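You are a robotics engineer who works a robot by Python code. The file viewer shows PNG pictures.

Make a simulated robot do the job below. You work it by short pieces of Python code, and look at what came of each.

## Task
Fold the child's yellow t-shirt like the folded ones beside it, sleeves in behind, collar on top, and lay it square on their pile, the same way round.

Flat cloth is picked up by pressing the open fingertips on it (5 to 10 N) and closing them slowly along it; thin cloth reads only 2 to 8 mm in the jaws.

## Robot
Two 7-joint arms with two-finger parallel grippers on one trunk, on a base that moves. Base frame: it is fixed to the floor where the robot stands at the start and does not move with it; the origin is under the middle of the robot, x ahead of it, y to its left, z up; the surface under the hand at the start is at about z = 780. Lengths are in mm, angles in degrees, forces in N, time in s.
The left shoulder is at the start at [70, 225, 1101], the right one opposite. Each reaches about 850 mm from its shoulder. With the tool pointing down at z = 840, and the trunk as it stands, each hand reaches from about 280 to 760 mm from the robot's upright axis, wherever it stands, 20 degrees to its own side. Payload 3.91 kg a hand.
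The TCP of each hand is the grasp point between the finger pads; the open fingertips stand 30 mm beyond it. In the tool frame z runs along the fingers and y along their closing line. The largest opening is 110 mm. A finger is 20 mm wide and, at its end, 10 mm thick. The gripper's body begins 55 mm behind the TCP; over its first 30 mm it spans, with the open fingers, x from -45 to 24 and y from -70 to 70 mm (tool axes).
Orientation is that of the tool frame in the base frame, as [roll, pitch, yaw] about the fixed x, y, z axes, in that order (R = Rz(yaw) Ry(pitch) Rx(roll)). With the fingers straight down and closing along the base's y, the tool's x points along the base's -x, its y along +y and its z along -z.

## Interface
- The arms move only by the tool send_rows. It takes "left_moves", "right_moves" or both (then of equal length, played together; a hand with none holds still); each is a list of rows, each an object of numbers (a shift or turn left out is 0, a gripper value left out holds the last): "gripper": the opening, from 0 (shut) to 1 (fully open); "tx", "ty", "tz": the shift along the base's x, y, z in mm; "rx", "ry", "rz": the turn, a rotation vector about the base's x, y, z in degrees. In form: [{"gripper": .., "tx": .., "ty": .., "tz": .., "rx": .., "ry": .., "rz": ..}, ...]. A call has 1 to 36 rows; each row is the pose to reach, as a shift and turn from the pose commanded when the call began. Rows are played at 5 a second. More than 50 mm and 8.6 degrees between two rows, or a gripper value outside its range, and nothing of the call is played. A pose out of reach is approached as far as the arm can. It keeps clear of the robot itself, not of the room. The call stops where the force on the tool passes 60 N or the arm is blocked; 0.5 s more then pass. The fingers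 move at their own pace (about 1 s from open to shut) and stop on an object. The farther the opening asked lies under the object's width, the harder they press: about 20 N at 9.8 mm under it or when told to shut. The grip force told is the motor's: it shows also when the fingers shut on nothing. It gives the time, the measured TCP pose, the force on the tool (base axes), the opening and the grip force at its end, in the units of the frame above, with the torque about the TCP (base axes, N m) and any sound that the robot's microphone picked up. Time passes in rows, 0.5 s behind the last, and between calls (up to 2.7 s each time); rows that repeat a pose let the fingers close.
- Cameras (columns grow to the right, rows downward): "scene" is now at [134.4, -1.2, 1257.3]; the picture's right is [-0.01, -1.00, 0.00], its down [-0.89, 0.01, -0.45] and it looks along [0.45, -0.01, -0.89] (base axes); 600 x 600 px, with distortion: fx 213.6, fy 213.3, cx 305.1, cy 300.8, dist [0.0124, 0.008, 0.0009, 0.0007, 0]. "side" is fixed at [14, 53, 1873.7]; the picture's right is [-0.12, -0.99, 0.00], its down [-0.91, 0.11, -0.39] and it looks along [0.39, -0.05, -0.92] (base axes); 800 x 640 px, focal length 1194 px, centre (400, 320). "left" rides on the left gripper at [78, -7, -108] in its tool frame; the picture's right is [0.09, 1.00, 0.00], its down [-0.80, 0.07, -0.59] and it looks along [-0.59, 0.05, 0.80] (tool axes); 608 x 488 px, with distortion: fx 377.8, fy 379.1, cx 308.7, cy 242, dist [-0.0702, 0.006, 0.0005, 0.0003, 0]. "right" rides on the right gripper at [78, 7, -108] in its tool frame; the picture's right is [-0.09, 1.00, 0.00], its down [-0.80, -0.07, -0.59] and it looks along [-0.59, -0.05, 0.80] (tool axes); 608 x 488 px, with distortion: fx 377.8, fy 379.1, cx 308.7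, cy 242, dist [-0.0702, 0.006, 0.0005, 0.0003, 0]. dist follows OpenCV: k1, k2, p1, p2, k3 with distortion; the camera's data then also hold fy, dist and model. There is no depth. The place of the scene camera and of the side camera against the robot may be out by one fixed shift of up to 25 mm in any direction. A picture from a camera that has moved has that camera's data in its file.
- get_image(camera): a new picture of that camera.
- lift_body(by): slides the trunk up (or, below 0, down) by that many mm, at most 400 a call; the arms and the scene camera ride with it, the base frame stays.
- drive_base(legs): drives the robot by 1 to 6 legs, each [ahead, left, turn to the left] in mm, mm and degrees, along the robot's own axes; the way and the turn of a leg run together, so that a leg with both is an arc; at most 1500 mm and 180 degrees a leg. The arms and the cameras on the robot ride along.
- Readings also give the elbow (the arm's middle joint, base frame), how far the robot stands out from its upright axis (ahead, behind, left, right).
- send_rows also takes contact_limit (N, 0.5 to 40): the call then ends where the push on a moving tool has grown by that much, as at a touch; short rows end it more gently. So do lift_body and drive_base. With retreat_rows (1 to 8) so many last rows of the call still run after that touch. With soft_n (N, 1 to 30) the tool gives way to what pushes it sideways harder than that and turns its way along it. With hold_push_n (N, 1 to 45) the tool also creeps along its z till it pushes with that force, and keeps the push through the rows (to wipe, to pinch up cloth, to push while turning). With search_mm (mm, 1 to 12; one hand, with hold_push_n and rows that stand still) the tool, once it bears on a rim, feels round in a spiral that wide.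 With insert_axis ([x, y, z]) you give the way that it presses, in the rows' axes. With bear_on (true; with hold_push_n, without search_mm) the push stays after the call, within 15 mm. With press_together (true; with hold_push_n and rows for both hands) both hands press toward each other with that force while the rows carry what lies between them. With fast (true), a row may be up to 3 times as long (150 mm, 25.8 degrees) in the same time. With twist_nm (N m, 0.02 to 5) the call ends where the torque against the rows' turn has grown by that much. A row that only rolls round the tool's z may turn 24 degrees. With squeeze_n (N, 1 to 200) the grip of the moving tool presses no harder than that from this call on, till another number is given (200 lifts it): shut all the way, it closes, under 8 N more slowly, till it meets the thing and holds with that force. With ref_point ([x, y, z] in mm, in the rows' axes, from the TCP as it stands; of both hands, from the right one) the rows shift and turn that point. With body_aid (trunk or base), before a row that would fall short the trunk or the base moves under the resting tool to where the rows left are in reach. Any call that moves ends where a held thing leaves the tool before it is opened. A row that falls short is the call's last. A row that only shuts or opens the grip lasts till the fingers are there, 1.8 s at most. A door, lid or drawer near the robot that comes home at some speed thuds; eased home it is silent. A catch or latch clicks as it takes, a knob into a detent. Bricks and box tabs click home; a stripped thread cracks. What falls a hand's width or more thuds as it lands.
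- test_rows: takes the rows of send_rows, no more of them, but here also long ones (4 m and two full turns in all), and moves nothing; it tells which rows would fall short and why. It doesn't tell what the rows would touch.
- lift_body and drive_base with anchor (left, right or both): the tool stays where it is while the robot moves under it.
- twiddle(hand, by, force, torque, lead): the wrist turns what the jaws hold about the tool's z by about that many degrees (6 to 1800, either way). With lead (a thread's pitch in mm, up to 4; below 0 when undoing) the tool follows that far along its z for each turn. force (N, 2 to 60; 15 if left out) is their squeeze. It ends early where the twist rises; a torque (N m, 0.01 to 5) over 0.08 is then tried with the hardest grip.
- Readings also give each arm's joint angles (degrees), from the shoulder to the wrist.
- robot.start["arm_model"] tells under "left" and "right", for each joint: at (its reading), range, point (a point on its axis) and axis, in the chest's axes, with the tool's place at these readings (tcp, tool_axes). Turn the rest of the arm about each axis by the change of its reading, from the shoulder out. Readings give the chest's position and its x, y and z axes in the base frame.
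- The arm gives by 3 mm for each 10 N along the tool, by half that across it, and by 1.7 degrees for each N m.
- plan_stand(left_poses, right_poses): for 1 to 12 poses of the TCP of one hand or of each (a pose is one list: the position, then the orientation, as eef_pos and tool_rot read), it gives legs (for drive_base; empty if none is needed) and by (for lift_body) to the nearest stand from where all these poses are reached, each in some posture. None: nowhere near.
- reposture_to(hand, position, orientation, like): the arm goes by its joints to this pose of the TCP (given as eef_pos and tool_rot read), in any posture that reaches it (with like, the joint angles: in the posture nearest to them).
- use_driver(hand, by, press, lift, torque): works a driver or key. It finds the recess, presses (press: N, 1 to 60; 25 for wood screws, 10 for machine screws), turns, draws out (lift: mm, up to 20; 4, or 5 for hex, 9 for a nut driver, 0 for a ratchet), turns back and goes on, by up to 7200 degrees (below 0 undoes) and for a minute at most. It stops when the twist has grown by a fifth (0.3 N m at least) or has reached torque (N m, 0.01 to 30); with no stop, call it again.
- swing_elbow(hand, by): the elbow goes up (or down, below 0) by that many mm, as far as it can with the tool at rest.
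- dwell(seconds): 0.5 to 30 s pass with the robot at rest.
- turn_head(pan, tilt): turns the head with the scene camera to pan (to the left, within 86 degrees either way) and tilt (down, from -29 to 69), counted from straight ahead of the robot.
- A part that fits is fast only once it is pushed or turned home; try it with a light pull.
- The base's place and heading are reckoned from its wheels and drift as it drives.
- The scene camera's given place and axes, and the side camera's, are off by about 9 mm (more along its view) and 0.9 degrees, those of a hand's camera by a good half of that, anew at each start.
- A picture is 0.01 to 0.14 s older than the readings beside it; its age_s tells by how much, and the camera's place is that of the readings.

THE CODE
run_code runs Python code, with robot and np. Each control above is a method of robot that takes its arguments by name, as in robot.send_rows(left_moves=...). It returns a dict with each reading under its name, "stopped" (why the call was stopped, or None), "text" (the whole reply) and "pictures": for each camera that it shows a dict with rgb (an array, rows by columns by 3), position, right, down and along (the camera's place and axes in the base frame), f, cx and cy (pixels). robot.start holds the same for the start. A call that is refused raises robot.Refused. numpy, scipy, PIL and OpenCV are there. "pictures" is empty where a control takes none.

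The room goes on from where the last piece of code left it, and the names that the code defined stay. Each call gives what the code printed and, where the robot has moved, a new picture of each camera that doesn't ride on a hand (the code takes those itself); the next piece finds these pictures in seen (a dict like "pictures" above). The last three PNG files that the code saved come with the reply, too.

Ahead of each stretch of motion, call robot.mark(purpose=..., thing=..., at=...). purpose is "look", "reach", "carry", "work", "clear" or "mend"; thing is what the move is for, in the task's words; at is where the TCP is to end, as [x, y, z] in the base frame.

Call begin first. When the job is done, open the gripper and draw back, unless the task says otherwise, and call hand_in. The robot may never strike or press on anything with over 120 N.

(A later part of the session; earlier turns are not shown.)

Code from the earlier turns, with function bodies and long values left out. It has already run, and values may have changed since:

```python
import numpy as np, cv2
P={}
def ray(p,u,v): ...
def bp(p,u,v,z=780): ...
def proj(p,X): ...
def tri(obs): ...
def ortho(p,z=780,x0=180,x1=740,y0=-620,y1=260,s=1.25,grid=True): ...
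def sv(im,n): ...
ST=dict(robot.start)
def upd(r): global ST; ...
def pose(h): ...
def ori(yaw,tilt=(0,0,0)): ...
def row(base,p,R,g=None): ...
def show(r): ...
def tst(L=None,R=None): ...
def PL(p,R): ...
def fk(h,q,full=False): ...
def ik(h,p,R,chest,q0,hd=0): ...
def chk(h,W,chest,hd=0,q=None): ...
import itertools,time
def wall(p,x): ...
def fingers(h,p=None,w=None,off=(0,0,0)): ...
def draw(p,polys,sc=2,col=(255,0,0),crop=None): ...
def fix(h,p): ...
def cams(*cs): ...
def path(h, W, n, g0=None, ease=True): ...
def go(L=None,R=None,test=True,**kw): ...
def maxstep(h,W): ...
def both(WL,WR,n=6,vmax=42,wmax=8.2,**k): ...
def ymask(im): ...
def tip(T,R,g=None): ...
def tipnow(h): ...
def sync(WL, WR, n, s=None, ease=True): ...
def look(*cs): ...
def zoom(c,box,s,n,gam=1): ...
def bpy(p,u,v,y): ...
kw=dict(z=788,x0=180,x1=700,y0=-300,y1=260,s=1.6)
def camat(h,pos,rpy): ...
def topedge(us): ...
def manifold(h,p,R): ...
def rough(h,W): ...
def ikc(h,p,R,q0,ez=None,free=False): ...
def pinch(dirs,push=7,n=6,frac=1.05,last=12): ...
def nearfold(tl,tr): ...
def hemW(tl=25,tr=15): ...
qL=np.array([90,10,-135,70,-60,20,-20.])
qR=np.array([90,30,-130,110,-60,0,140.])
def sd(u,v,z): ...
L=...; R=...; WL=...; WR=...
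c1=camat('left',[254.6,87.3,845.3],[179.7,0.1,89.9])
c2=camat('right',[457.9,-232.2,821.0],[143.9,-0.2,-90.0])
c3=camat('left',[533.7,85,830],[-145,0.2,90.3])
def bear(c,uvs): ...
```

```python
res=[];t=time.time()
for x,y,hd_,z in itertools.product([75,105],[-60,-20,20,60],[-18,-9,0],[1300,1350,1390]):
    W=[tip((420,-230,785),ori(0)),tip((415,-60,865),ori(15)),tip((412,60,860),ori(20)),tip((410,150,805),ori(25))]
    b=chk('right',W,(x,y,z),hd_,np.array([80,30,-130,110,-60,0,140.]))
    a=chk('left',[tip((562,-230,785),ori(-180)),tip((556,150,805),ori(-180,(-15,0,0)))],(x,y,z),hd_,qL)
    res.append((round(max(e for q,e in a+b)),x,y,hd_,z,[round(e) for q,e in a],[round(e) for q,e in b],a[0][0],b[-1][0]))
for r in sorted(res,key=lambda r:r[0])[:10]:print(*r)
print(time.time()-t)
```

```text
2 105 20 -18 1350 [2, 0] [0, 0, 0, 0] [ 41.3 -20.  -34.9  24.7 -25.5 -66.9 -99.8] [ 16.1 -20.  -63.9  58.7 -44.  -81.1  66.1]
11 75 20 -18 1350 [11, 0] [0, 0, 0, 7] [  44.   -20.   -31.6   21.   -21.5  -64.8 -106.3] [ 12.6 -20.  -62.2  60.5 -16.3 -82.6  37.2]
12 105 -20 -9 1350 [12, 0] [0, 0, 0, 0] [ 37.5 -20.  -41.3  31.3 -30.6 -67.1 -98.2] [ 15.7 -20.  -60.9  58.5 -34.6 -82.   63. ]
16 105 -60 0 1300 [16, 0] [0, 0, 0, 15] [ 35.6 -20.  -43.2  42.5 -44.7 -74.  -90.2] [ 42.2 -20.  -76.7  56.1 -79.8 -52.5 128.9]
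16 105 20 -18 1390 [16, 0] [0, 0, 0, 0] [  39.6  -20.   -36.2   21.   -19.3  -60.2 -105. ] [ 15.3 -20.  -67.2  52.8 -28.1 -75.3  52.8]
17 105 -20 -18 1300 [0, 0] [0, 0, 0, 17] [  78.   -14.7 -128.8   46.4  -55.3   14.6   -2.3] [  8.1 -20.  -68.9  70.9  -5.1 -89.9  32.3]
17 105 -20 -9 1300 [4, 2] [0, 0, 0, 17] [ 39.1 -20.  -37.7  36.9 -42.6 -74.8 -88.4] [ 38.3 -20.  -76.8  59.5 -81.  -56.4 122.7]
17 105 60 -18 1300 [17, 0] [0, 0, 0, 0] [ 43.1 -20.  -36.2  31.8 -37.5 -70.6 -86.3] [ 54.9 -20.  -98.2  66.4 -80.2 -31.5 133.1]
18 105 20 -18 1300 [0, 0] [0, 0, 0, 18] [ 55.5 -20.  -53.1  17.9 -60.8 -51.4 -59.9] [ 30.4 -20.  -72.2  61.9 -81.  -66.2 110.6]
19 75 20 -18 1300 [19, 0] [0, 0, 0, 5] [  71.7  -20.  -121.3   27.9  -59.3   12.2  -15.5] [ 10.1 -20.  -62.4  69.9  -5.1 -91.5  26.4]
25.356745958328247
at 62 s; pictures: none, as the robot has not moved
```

```python
a=chk('left',[tip((562,-230,785),ori(-180)),tip((560,-40,865),ori(-180))],(47,-42,1260),-20,qL);b=chk('right',[tip((420,-230,785),ori(0)),tip((415,-40,865),ori(10))],(47,-42,1260),-20,qR)
print(a,b)
assert max(e for q,e in a+b)<1
robot.mark(purpose='reach',thing="yellow t-shirt: both hem corners",at=[562,-230,817])
r=upd(robot.drive_base(legs=[[3,-18,-8]]));show(r)
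WL=[tip((580,-120,848),ori(-140),40),tip((565,-200,838),ori(-174),36),tip((562,-228,820),ori(-180),35)]
WR=[tip((430,-285,848),ori(42),34),tip((422,-245,838),ori(6),35),tip((421,-231,820),ori(0),35)]
L,R=both(WL,WR);L=[(w[0],w[1],35) for w in L];R=[(w[0],w[1],35) for w in R]
print(min(np.linalg.norm(a[0]-b[0]) for a,b in zip(L,R)))
tst(L+[tip((562,-228,785),ori(-180))],R+[tip((421,-231,785),ori(0))])
r=go(L,R);look();print(ST['left_joint angles'],ST['right_joint angles'])
```

```text
[(array([  84.1,   -7.3, -128.3,   48.9,  -56.4,   18.9,   -6.1]), np.float64(0.0017961629234434884)), (array([ 103.9,   30.8, -130.1,   96.1,  -56.3,    8.7,   -6.3]), np.float64(0.0029015793091291564))] [(array([  87.3,   14.1, -122.7,   92.5,  -56.8,   -3.8,  148. ]), np.float64(0.0009277397475395729)), (array([  91.3,  -12.9, -110.9,   85.2,  -68.9,    3.2,  158.5]), np.float64(0.0013665431809838187))]
stopped None
time_s 63.7
left_eef_pos [594.8, -24.3, 870.4]
left_tool_rot [-179.8, 0.1, 82.3]
left_ft_force [0.1, 0.9, 0.7]
left_width 45.6
left_gripper_force 0.0
right_eef_pos [455.3, -305.6, 869.9]
right_tool_rot [-180.0, 0.0, -97.8]
right_ft_force [1.2, 0.9, 1.5]
right_width 28.5
right_gripper_force 0.0
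robot x, y, heading [39.4, -40.9, -19.4]
chest position [47.4, -44.0, 1258.8]
141.0319112825179
every row is in reach 

stopped None
time_s 67.9
left_eef_pos [562.9, -227.5, 850.0]
left_tool_rot [-179.8, 0.1, 0.1]
left_ft_force [-0.3, 1.7, 4.3]
left_width 34.7
left_gripper_force 0.0
right_eef_pos [421.9, -230.7, 850.3]
right_tool_rot [-180.0, -0.2, 180.0]
right_ft_force [-0.5, -0.1, 2.5]
right_width 35.5
right_gripper_force 0.0
robot x, y, heading [39.5, -40.8, -19.4]
chest position [47.3, -44.4, 1261.0]
[90.2, -4.6, -127.0, 56.8, -57.9, 19.2, -3.4] [81.7, 20.3, -107.4, 95.3, -70.5, -9.7, 145.0]
at 68 s; pictures: scene, side, a.png
```

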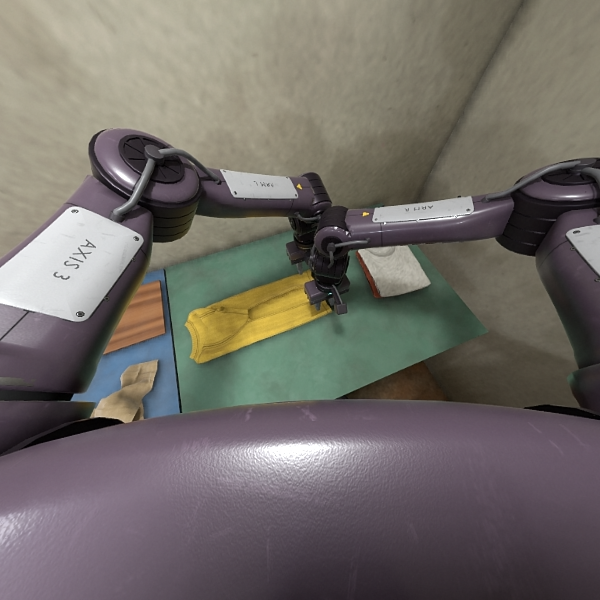

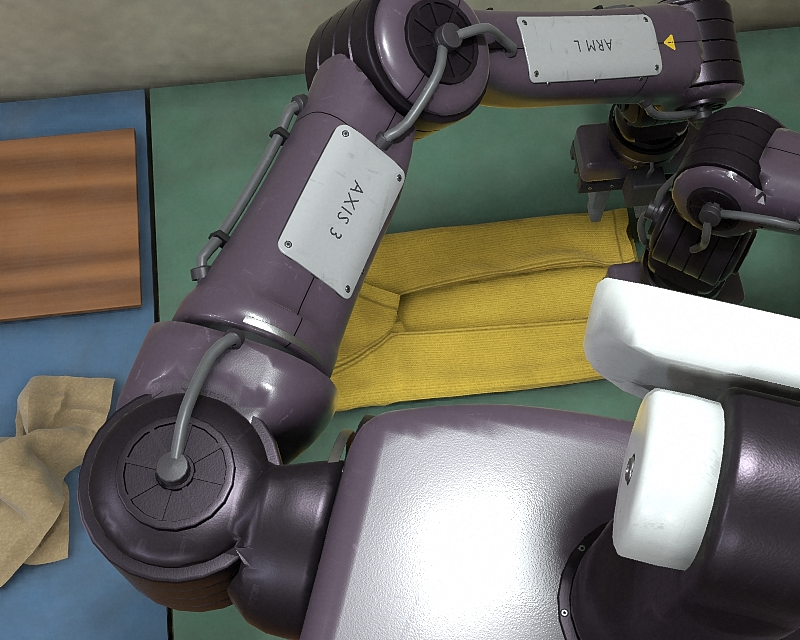

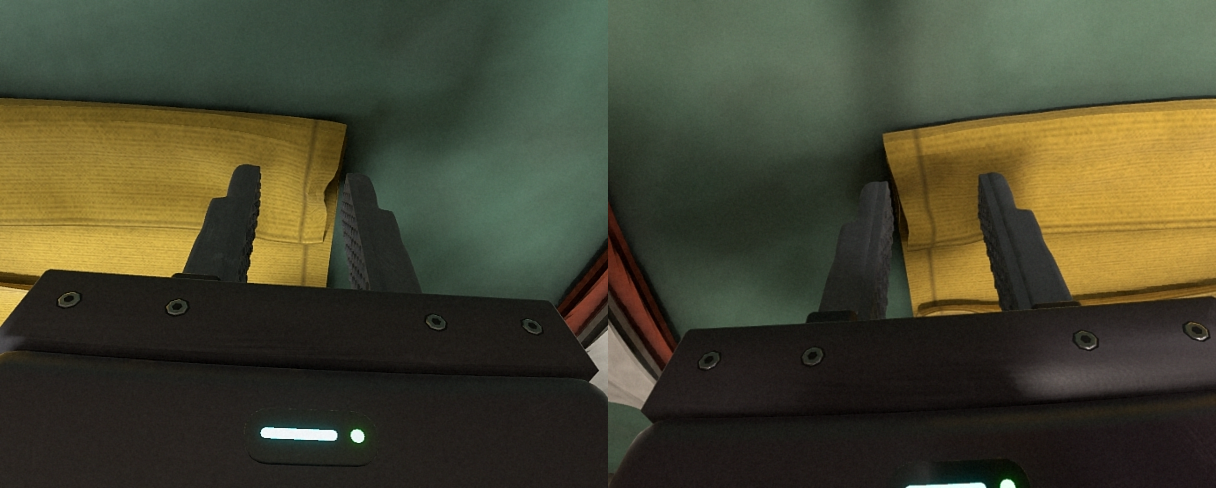

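```python
L=P['left'];R=P['right']
print('L corner',bp(L,347,124,786),'base hem',bp(L,328,280,782),'flap hem',bp(L,322,243,788),'fold',bp(L,5,98,786))
print('R corner',bp(R,276,134,790),'base hem',bp(R,303,300,782),'flap hem',bp(R,295,248,790),'fold',bp(R,603,100,786))
sv(ortho(L,786,480,620,-290,-150,5),'a.png');sv(ortho(R,786,370,510,-290,-150,5),'b.png')
```

```text
L corner [ 582.2 -248.3  786. ] base hem [ 479.6 -251.9  782. ] flap hem [ 513.  -244.1  788. ] fold [582.7 -85.9 786. ]
R corner [ 404.  -251.1  790. ] base hem [ 517.1 -250.1  782. ] flap hem [ 469.  -249.6  790. ] fold [ 400.5 -100.9  786. ]
at 68 s; pictures: a.png, b.png
```

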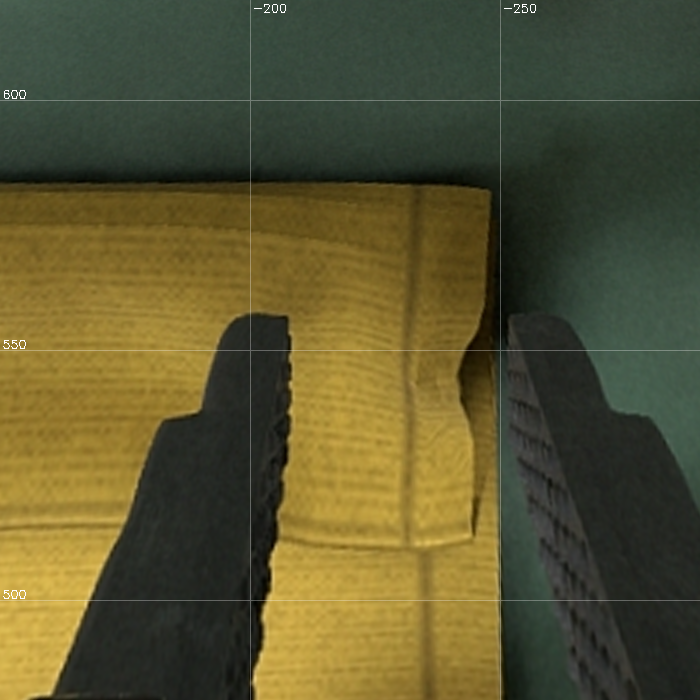

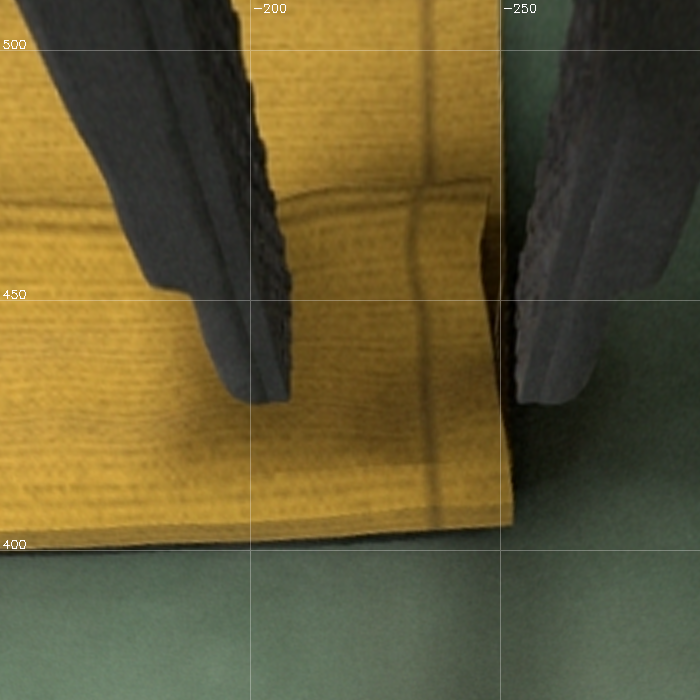

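```python
L=[((562,-226.5,836),ori(-180)),((562,-226,826),ori(-180))]+[((562,-226,z),ori(-180)) for z in(821,817,813,809,806)]
R=[((422.5,-228,836),ori(0)),((423,-227,826),ori(0))]+[((423,-227,z),ori(0)) for z in(821,817,813,809,806)]
r=go(L,R,contact_limit=6)
if r and r['stopped'] and abs(r['left_eef_pos'][2]-815)<4:
    cams('left','right');sv(np.hstack([P['left']['rgb'],P['right']['rgb']]),'b.png')
    pinch({'left':(0,1),'right':(0,1)},n=5,frac=1.0,last=14,push=8)
look()
sv(np.hstack([cv2.resize(P['left']['rgb'][80:300,200:400],None,fx=3,fy=3,interpolation=cv2.INTER_CUBIC),cv2.resize(P['right']['rgb'][80:300,230:430],None,fx=3,fy=3,interpolation=cv2.INTER_CUBIC)]),'c.png')
```

```text
stopped stopped in row 7 (right hand): the force on the tool changed by as much as was asked; the commanded pose now lies on the row's line, as far along as the tool got
time_s 70.4
left_eef_pos [562.3, -225.8, 815.6]
left_tool_rot [179.6, -0.1, 0.1]
left_ft_force [0.5, 1.2, 3.1]
left_width 34.7
left_gripper_force 0.1
right_eef_pos [423.0, -227.0, 815.8]
right_tool_rot [-180.0, 0.2, -180.0]
right_ft_force [0.5, 0.9, 4.7]
right_width 35.5
right_gripper_force 0.1
robot x, y, heading [39.4, -40.8, -19.4]
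chest position [46.5, -44.1, 1258.7]
stopped None
time_s 72.7
left_eef_pos [562.0, -212.2, 814.6]
left_tool_rot [179.7, 0.0, -0.2]
left_ft_force [0.7, 0.3, 7.3]
left_width 6.2
left_gripper_force 3.8
right_eef_pos [422.8, -212.7, 815.0]
right_tool_rot [-179.9, 0.4, 179.9]
right_ft_force [-0.5, -0.4, 8.0]
right_width 6.6
right_gripper_force 2.5
robot x, y, heading [39.4, -40.8, -19.4]
chest position [45.8, -44.2, 1258.9]
at 73 s; pictures: scene, side, b.png, a.png, c.png
```

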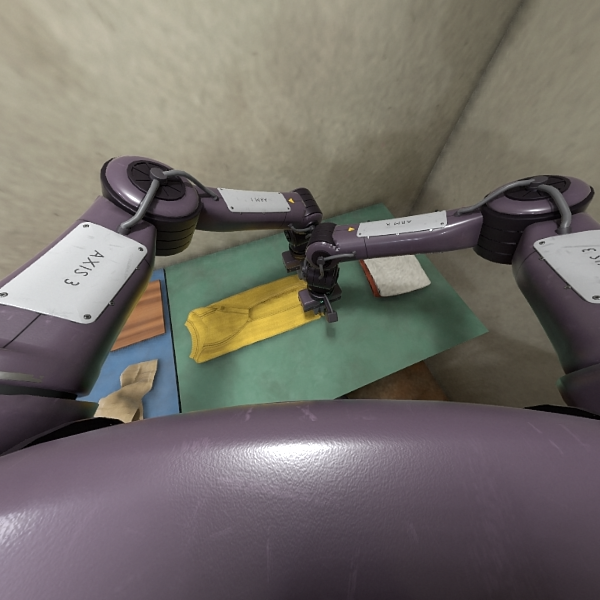

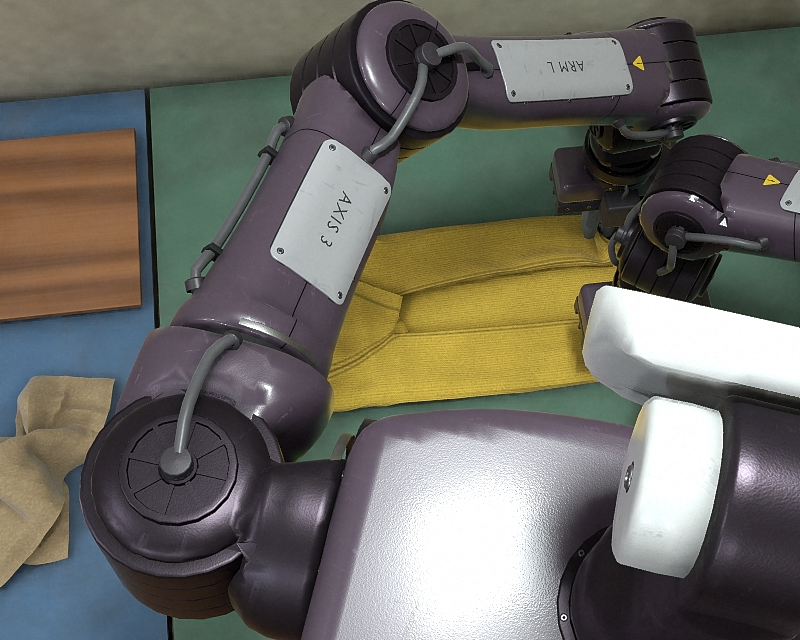

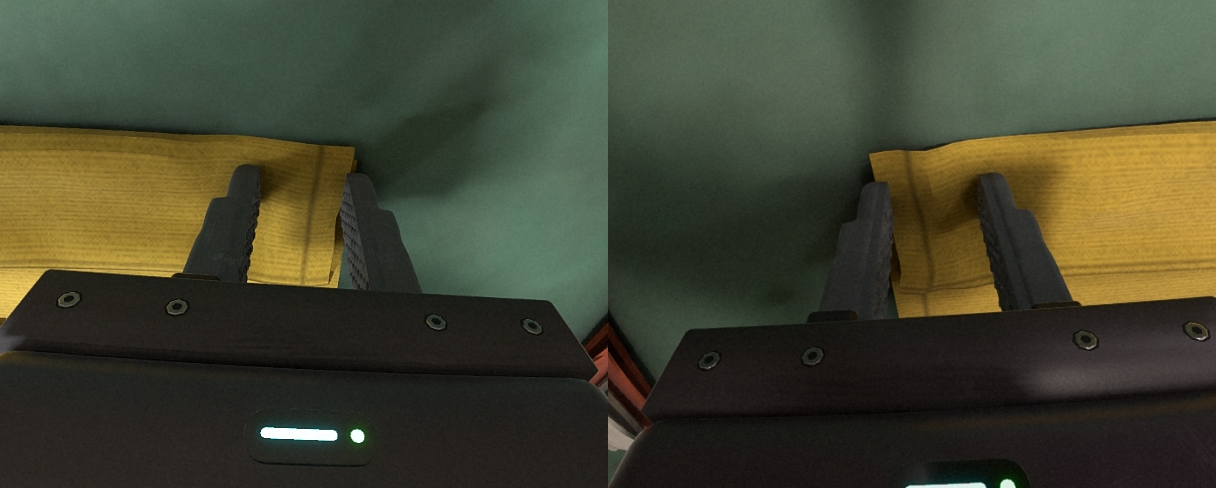

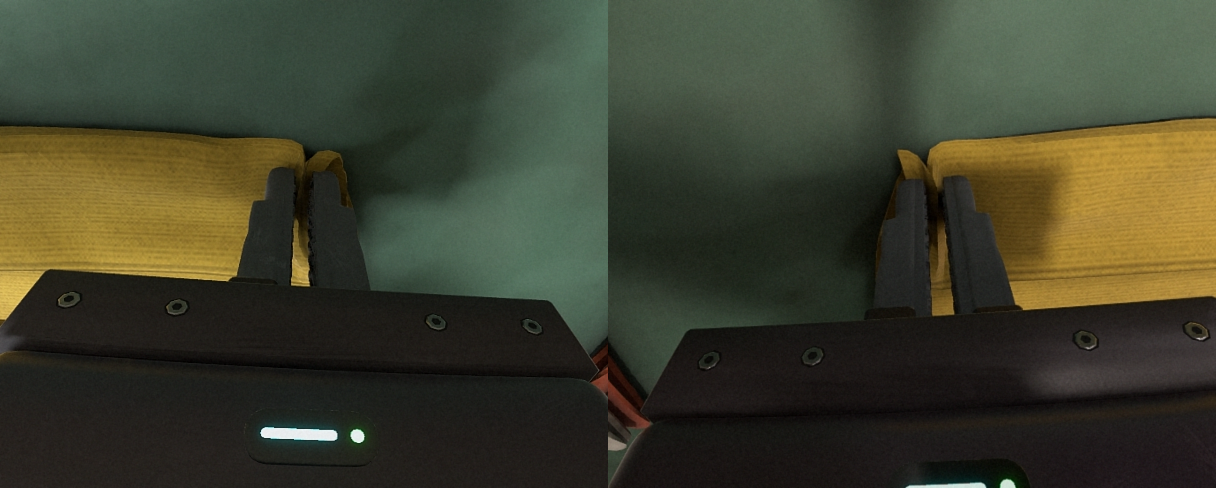

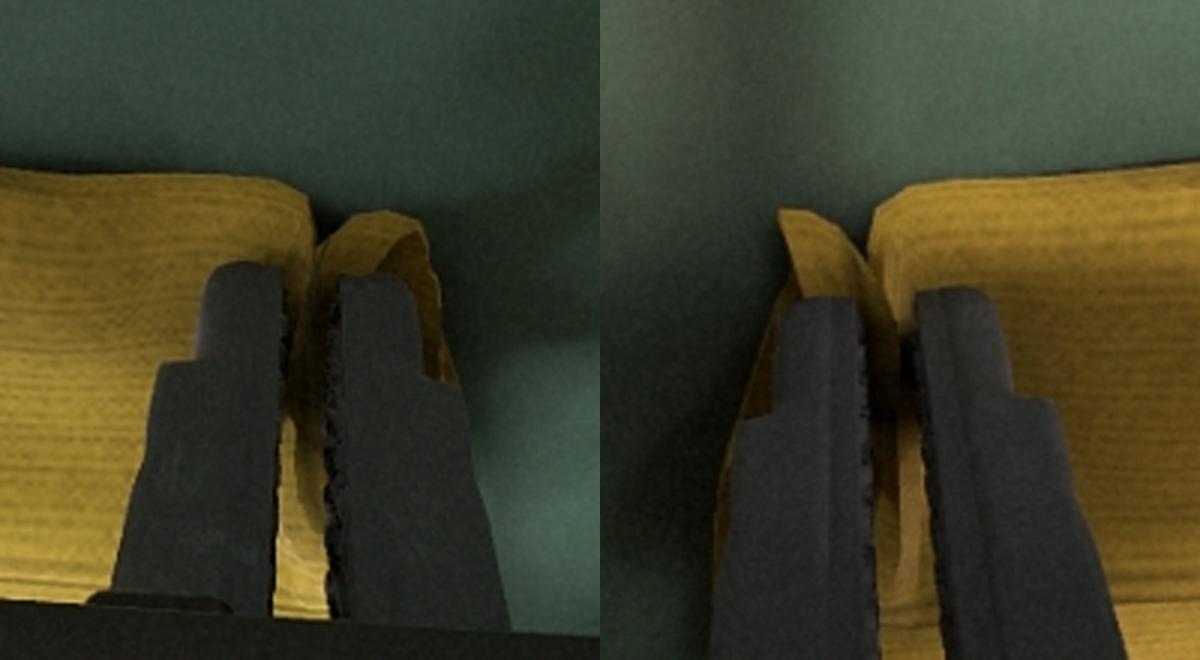

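```python
robot.mark(purpose='work',thing="yellow t-shirt: fold hem up to the shoulders",at=[558,-35,912])
Lw=[tip((562,-203,815),ori(-180)),tip((562,-165,858),ori(-180,(-3,0,0))),tip((561,-105,882),ori(-180,(-5,0,0))),tip((559,-40,888),ori(-180,(-6,0,0)))]
Rw=[tip((422.5,-203,815),ori(0)),tip((421.5,-165,858),ori(0,(-3,0,0))),tip((420,-105,882),ori(3,(-5,0,0))),tip((418,-40,888),ori(6,(-6,0,0)))]
L,R=sync(Lw,Rw,13,s=[0.8,1,1,1])
r=go(L,R);look();print(ST['left_joint angles'],ST['right_joint angles'])
zoom('scene',(170,240,370,380),6,'b.png')
```

```text
stopped None
time_s 76.4
left_eef_pos [559.6, -36.0, 915.7]
left_tool_rot [174.3, 0.1, 0.2]
left_ft_force [-0.8, 1.5, 2.7]
left_width 3.1
left_gripper_force 20.2
right_eef_pos [418.1, -36.1, 915.0]
right_tool_rot [-174.4, -1.0, -174.0]
right_ft_force [-0.3, -0.4, 1.4]
right_width 4.3
right_gripper_force 20.0
robot x, y, heading [39.5, -40.8, -19.4]
chest position [47.6, -41.6, 1258.3]
[104.2, 39.2, -124.3, 101.1, -57.5, 6.8, -9.5] [95.8, -18.1, -110.4, 82.6, -74.2, 7.6, 164.9]
at 77 s; pictures: scene, side, a.png, b.png
```

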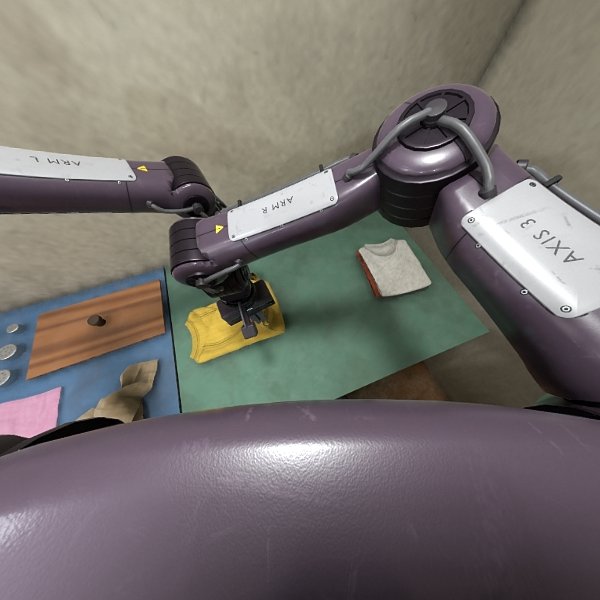

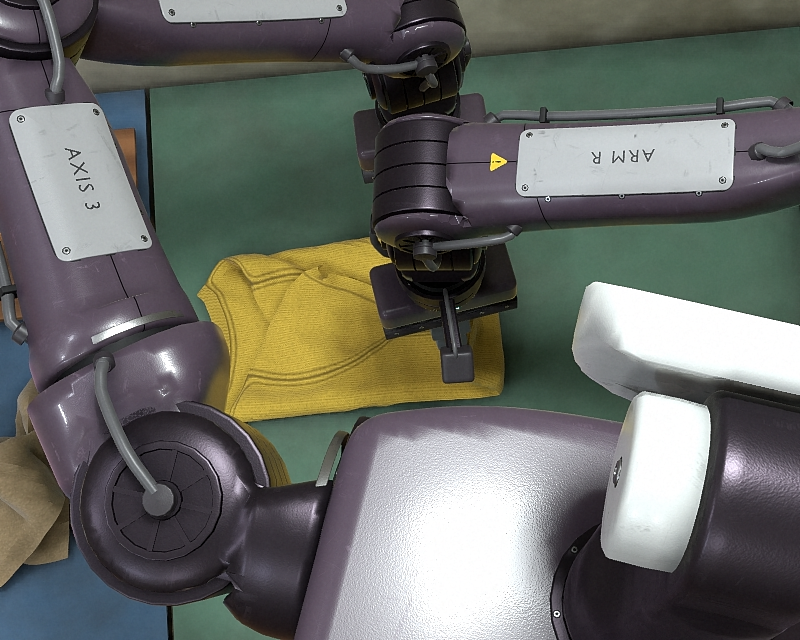

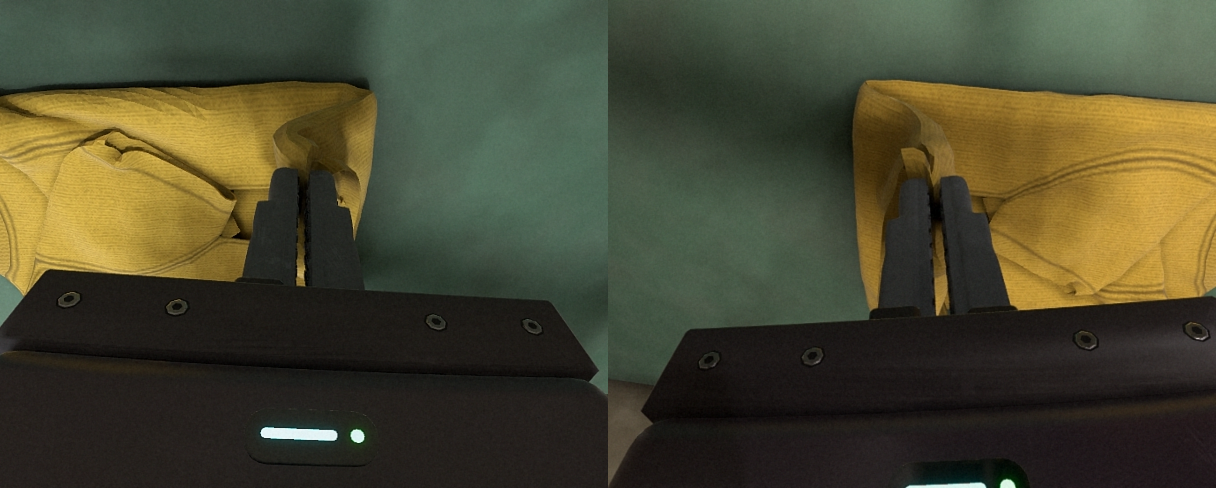

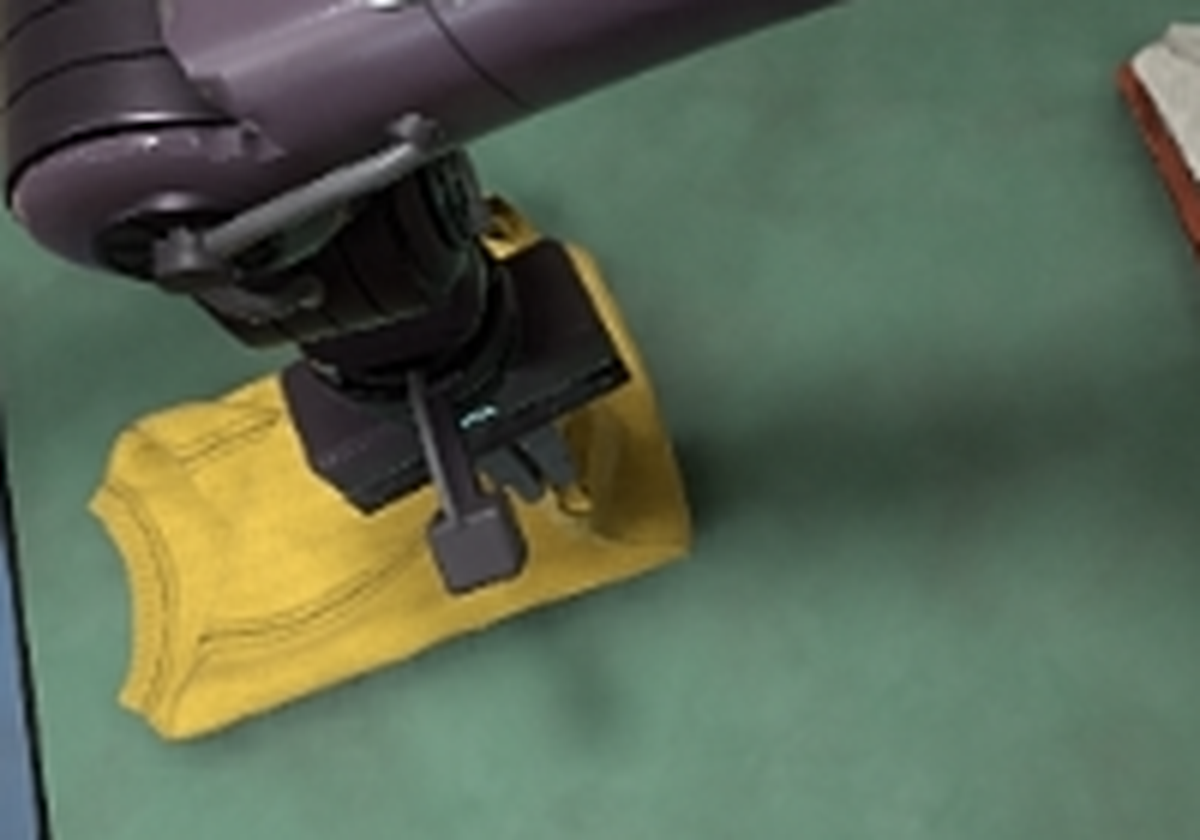

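```python
st=(30,3,1260)
for tl in(12,18,24):
    b=chk('right',[pose('right')[:2],tip((416,50,870),ori(14,(-tl*.6,0,0))),tip((414,140,806),ori(18,(-tl,0,0))),tip((414,185,804),ori(18))],st,12)
    a=chk('left',[pose('left')[:2],tip((555,50,870),ori(-180,(-tl*.6,0,0))),tip((553,140,806),ori(-180,(-tl,0,0)))],st,12)
    print(tl,[round(e) for q,e in a+b],b[2][0])
zoom('left',(230,60,430,260),4,'b.png',0.8);zoom('right',(210,60,410,260),4,'c.png',0.8)
r=upd(robot.drive_base(legs=[[-16,45,31.5]],anchor='both'));print(r['text']);look()
```

```text
12 [3, 0, 0, 21, 12, 0, 0] [  79.5  -12.5 -111.9   64.7  -80.1   -0.7  163.1]
18 [3, 0, 0, 21, 16, 3, 0] [  81.5  -20.  -119.1   57.5  -81.     7.6  162.9]
24 [3, 0, 0, 21, 19, 25, 0] [  82.4  -20.  -120.8   58.9  -81.     9.   164. ]
time_s: 79.8
left_eef_pos: [558.6, -38.6, 915.7]
left_tool_rot: [174.0, 0.1, 0.0]
left_ft_force: [0.4, 2.6, 2.5]
left_moment: [-0.29, 0.19, 0.0]
left_width: 3.1
left_gripper_force: 20.5
left_joint angles: [99.0, 8.3, -119.5, 78.8, -57.8, 15.4, -14.2]
left_elbow: [417.0, 217.0, 1297.0]
right_eef_pos: [417.4, -38.1, 914.9]
right_tool_rot: [-173.9, -1.1, -174.1]
right_ft_force: [-0.2, -0.4, 2.9]
right_moment: [0.04, 0.06, 0.03]
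right_width: 4.3
right_gripper_force: 19.6
right_joint angles: [90.6, 8.4, -105.7, 100.5, -80.7, -2.1, 173.3]
right_elbow: [395.0, -283.0, 1257.0]
trunk travel left (down, up): [-754.0, 186.0]
robot x, y, heading: [37.3, -16.9, -2.8]
stands out: [620.0, 260.0, 330.0, 310.0]
chest position: [43.8, -16.7, 1259.2]
chest axes: [[0.9988, -0.0479, -0.0046], [0.0479, 0.9989, 0.0001], [0.0046, -0.0003, 1.0]]
head pan, tilt: [-0.8, 63.1]
cut short: leg 1
at 80 s; pictures: scene, side, b.png, c.png, a.png
```

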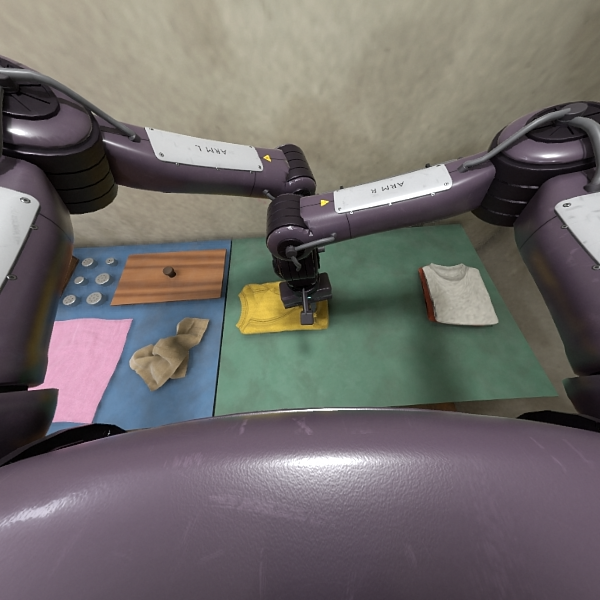

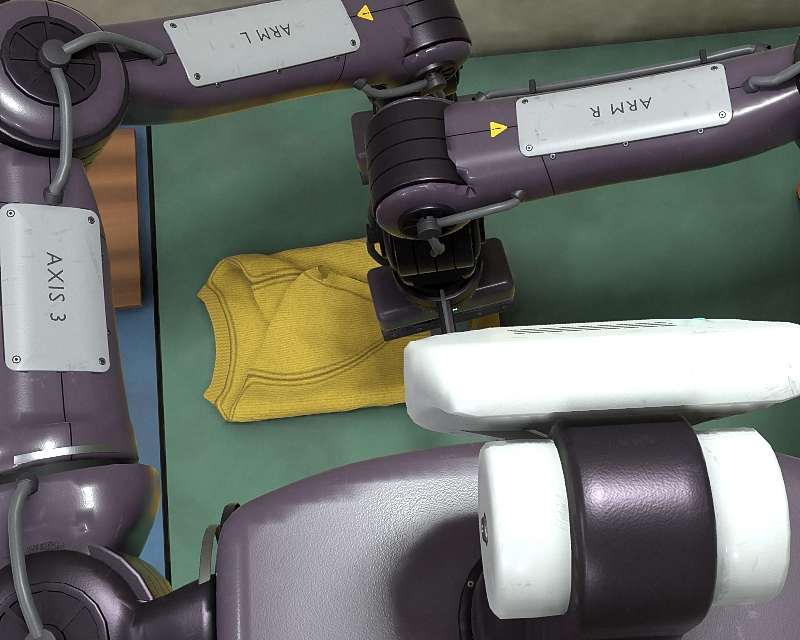

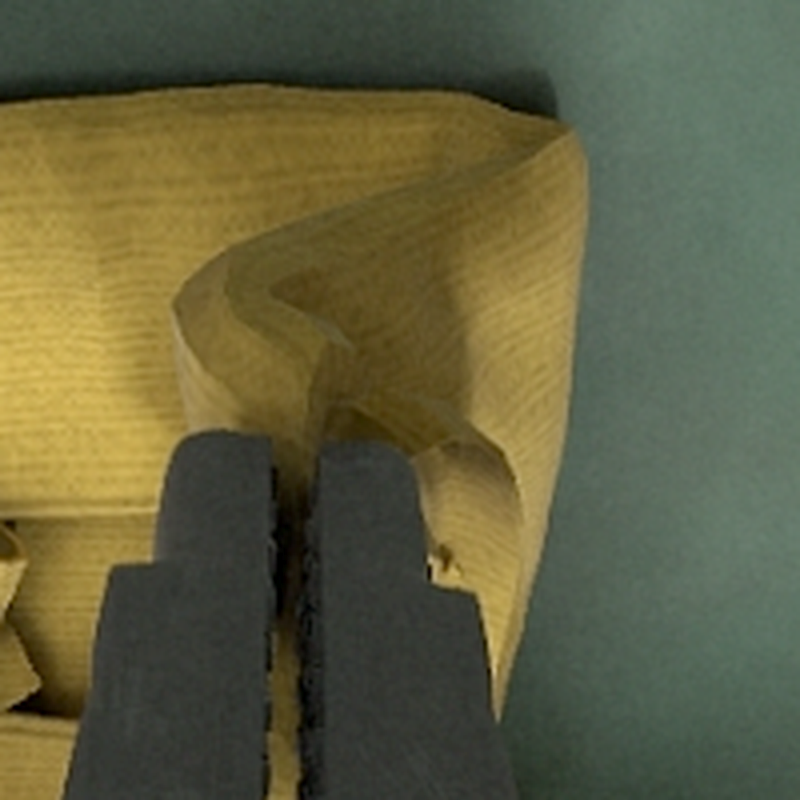

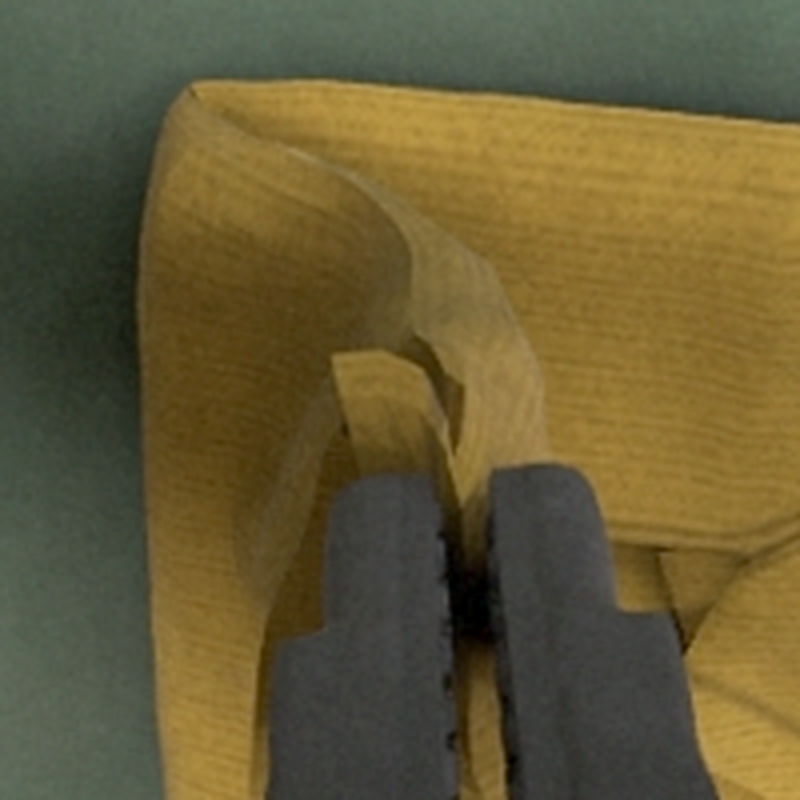

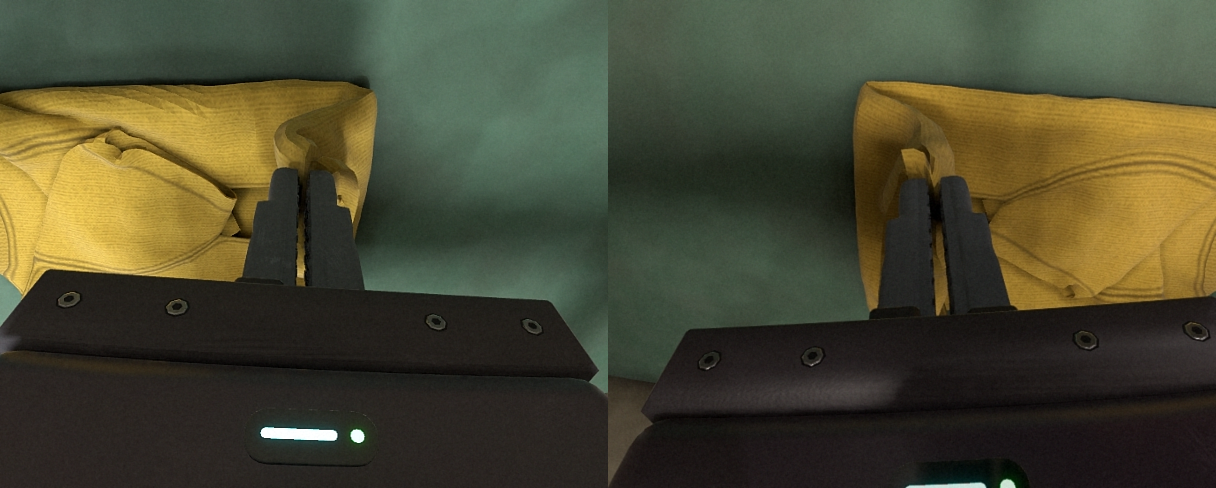

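```python
def land(yr,tr,tl,ye=138):
    Lw=[tip((557,20,884),ori(-180,(-6-(tl-6)*.3,0,0))),tip((555,80,864),ori(-180,(-6-(tl-6)*.7,0,0))),tip((554,ye-14,834),ori(-180,(-tl,0,0))),tip((553,ye,812),ori(-180,(-tl,0,0)))]
    Rw=[tip((416,20,884),ori(yr*.8,(-3,0,0))),tip((415,80,864),ori(yr,(-tr*.7,0,0))),tip((414,ye-14,834),ori(yr,(-tr,0,0))),tip((413,ye,812),ori(yr,(-tr,0,0)))]
    return sync(Lw,Rw,13,s=[1,1,1,0.7])
for yr,tr,tl in[(15,10,20),(15,5,20),(15,0,20),(15,0,10),(22,0,15),(15,-5,15),(10,0,10)]:
    L,R=land(yr,tr,tl);print(yr,tr,tl,end=' ');tst(L,R)
```

```text
15 10 20 right hand would fall short: row 8, 9, 10, 11, 12, 13 (row 8: the arm would meet the robot's body; short by 11.0 mm and 1.0 degrees; no clear posture reaches the last pose from here; it does with the base 71.0 mm ahead and 71.0 to the left; it does with the tool turned by [14.0, 4.0, -1.0] degrees about the base axes; with body_aid the robot looks for a place from which the rows are in reach) 

15 5 20 right hand would fall short: row 9, 10, 11, 12, 13 (row 9: the arm would meet the robot's body; short by 8.0 mm and 0.0 degrees; no clear posture reaches the last pose from here; it does with the base 71.0 mm ahead and 71.0 to the left; it does with the tool turned by [14.0, 4.0, 0.0] degrees about the base axes; with body_aid the robot looks for a place from which the rows are in reach) 

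15 0 20 right hand would fall short: row 12, 13 (row 12: the arm would meet the robot's body; short by 8.0 mm and 0.0 degrees; the last pose is in reach with the trunk moved by -50.0 mm; with body_aid the robot looks for a place from which the rows are in reach) 

15 0 10 right hand would fall short: row 12, 13 (row 12: the arm would meet the robot's body; short by 8.0 mm and 0.0 degrees; the last pose is in reach with the trunk moved by -50.0 mm; with body_aid the robot looks for a place from which the rows are in reach) 

22 0 15 right hand would fall short: row 12, 13 (row 12: the arm would meet the robot's body; short by 7.0 mm and 0.0 degrees; the last pose is in reach with the trunk moved by -50.0 mm; with body_aid the robot looks for a place from which the rows are in reach) 

15 -5 15 every row is in reach 

10 0 10 right hand would fall short: row 12, 13 (row 12: the arm would meet the robot's body; short by 6.0 mm and 0.0 degrees; the last pose is in reach with the trunk moved by -50.0 mm; with body_aid the robot looks for a place from which the rows are in reach)
at 80 s; pictures: scene, side
```

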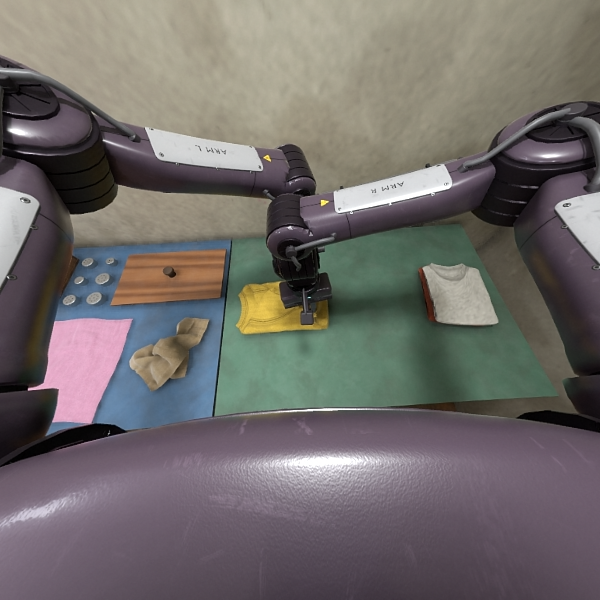

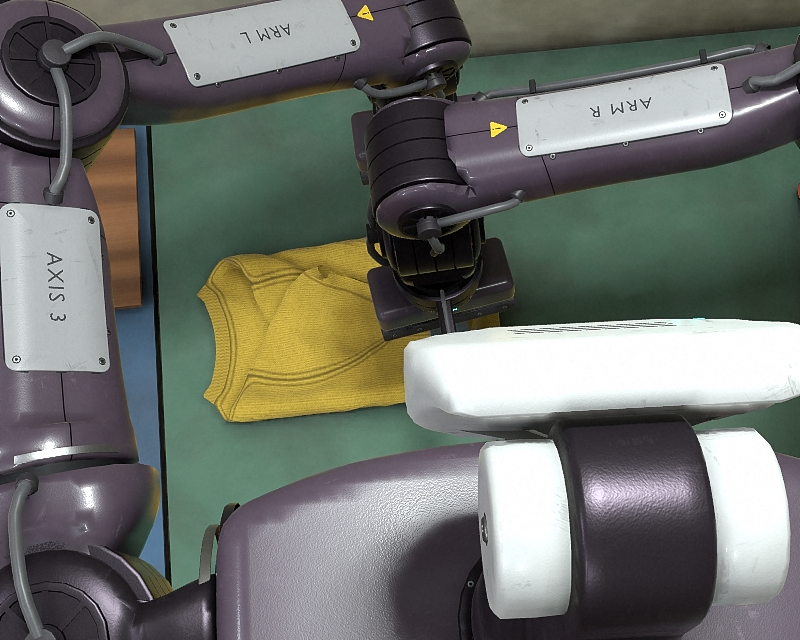

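```python
robot.mark(purpose='work',thing="yellow t-shirt: lay hem on the shoulders",at=[553,146,841])
L,R=land(15,-6,15,138)
r=go(L,R);look();print(ST['left_joint angles'],ST['right_joint angles'],tipnow('left'),tipnow('right'))
zoom('scene',(210,240,370,360),7,'b.png');zoom('side',(170,200,530,450),3,'c.png')
```

```text
stopped None
time_s 82.9
left_eef_pos [553.3, 147.0, 841.3]
left_tool_rot [165.0, 0.0, 0.0]
left_ft_force [-1.6, 0.9, 3.6]
left_width 3.1
left_gripper_force 19.9
right_eef_pos [412.6, 135.9, 841.8]
right_tool_rot [174.3, 1.5, -165.1]
right_ft_force [-0.4, -0.2, 2.4]
right_width 4.3
right_gripper_force 19.7
robot x, y, heading [37.3, -16.9, -2.8]
chest position [43.7, -14.2, 1258.4]
[92.6, 40.0, -125.4, 88.7, -44.2, 11.6, -36.8] [75.9, -14.0, -105.0, 71.2, -68.7, -8.7, 157.0] [553.3 139.2 812.3] [412.6 139.  812. ]
at 83 s; pictures: scene, side, a.png, b.png, c.png
```

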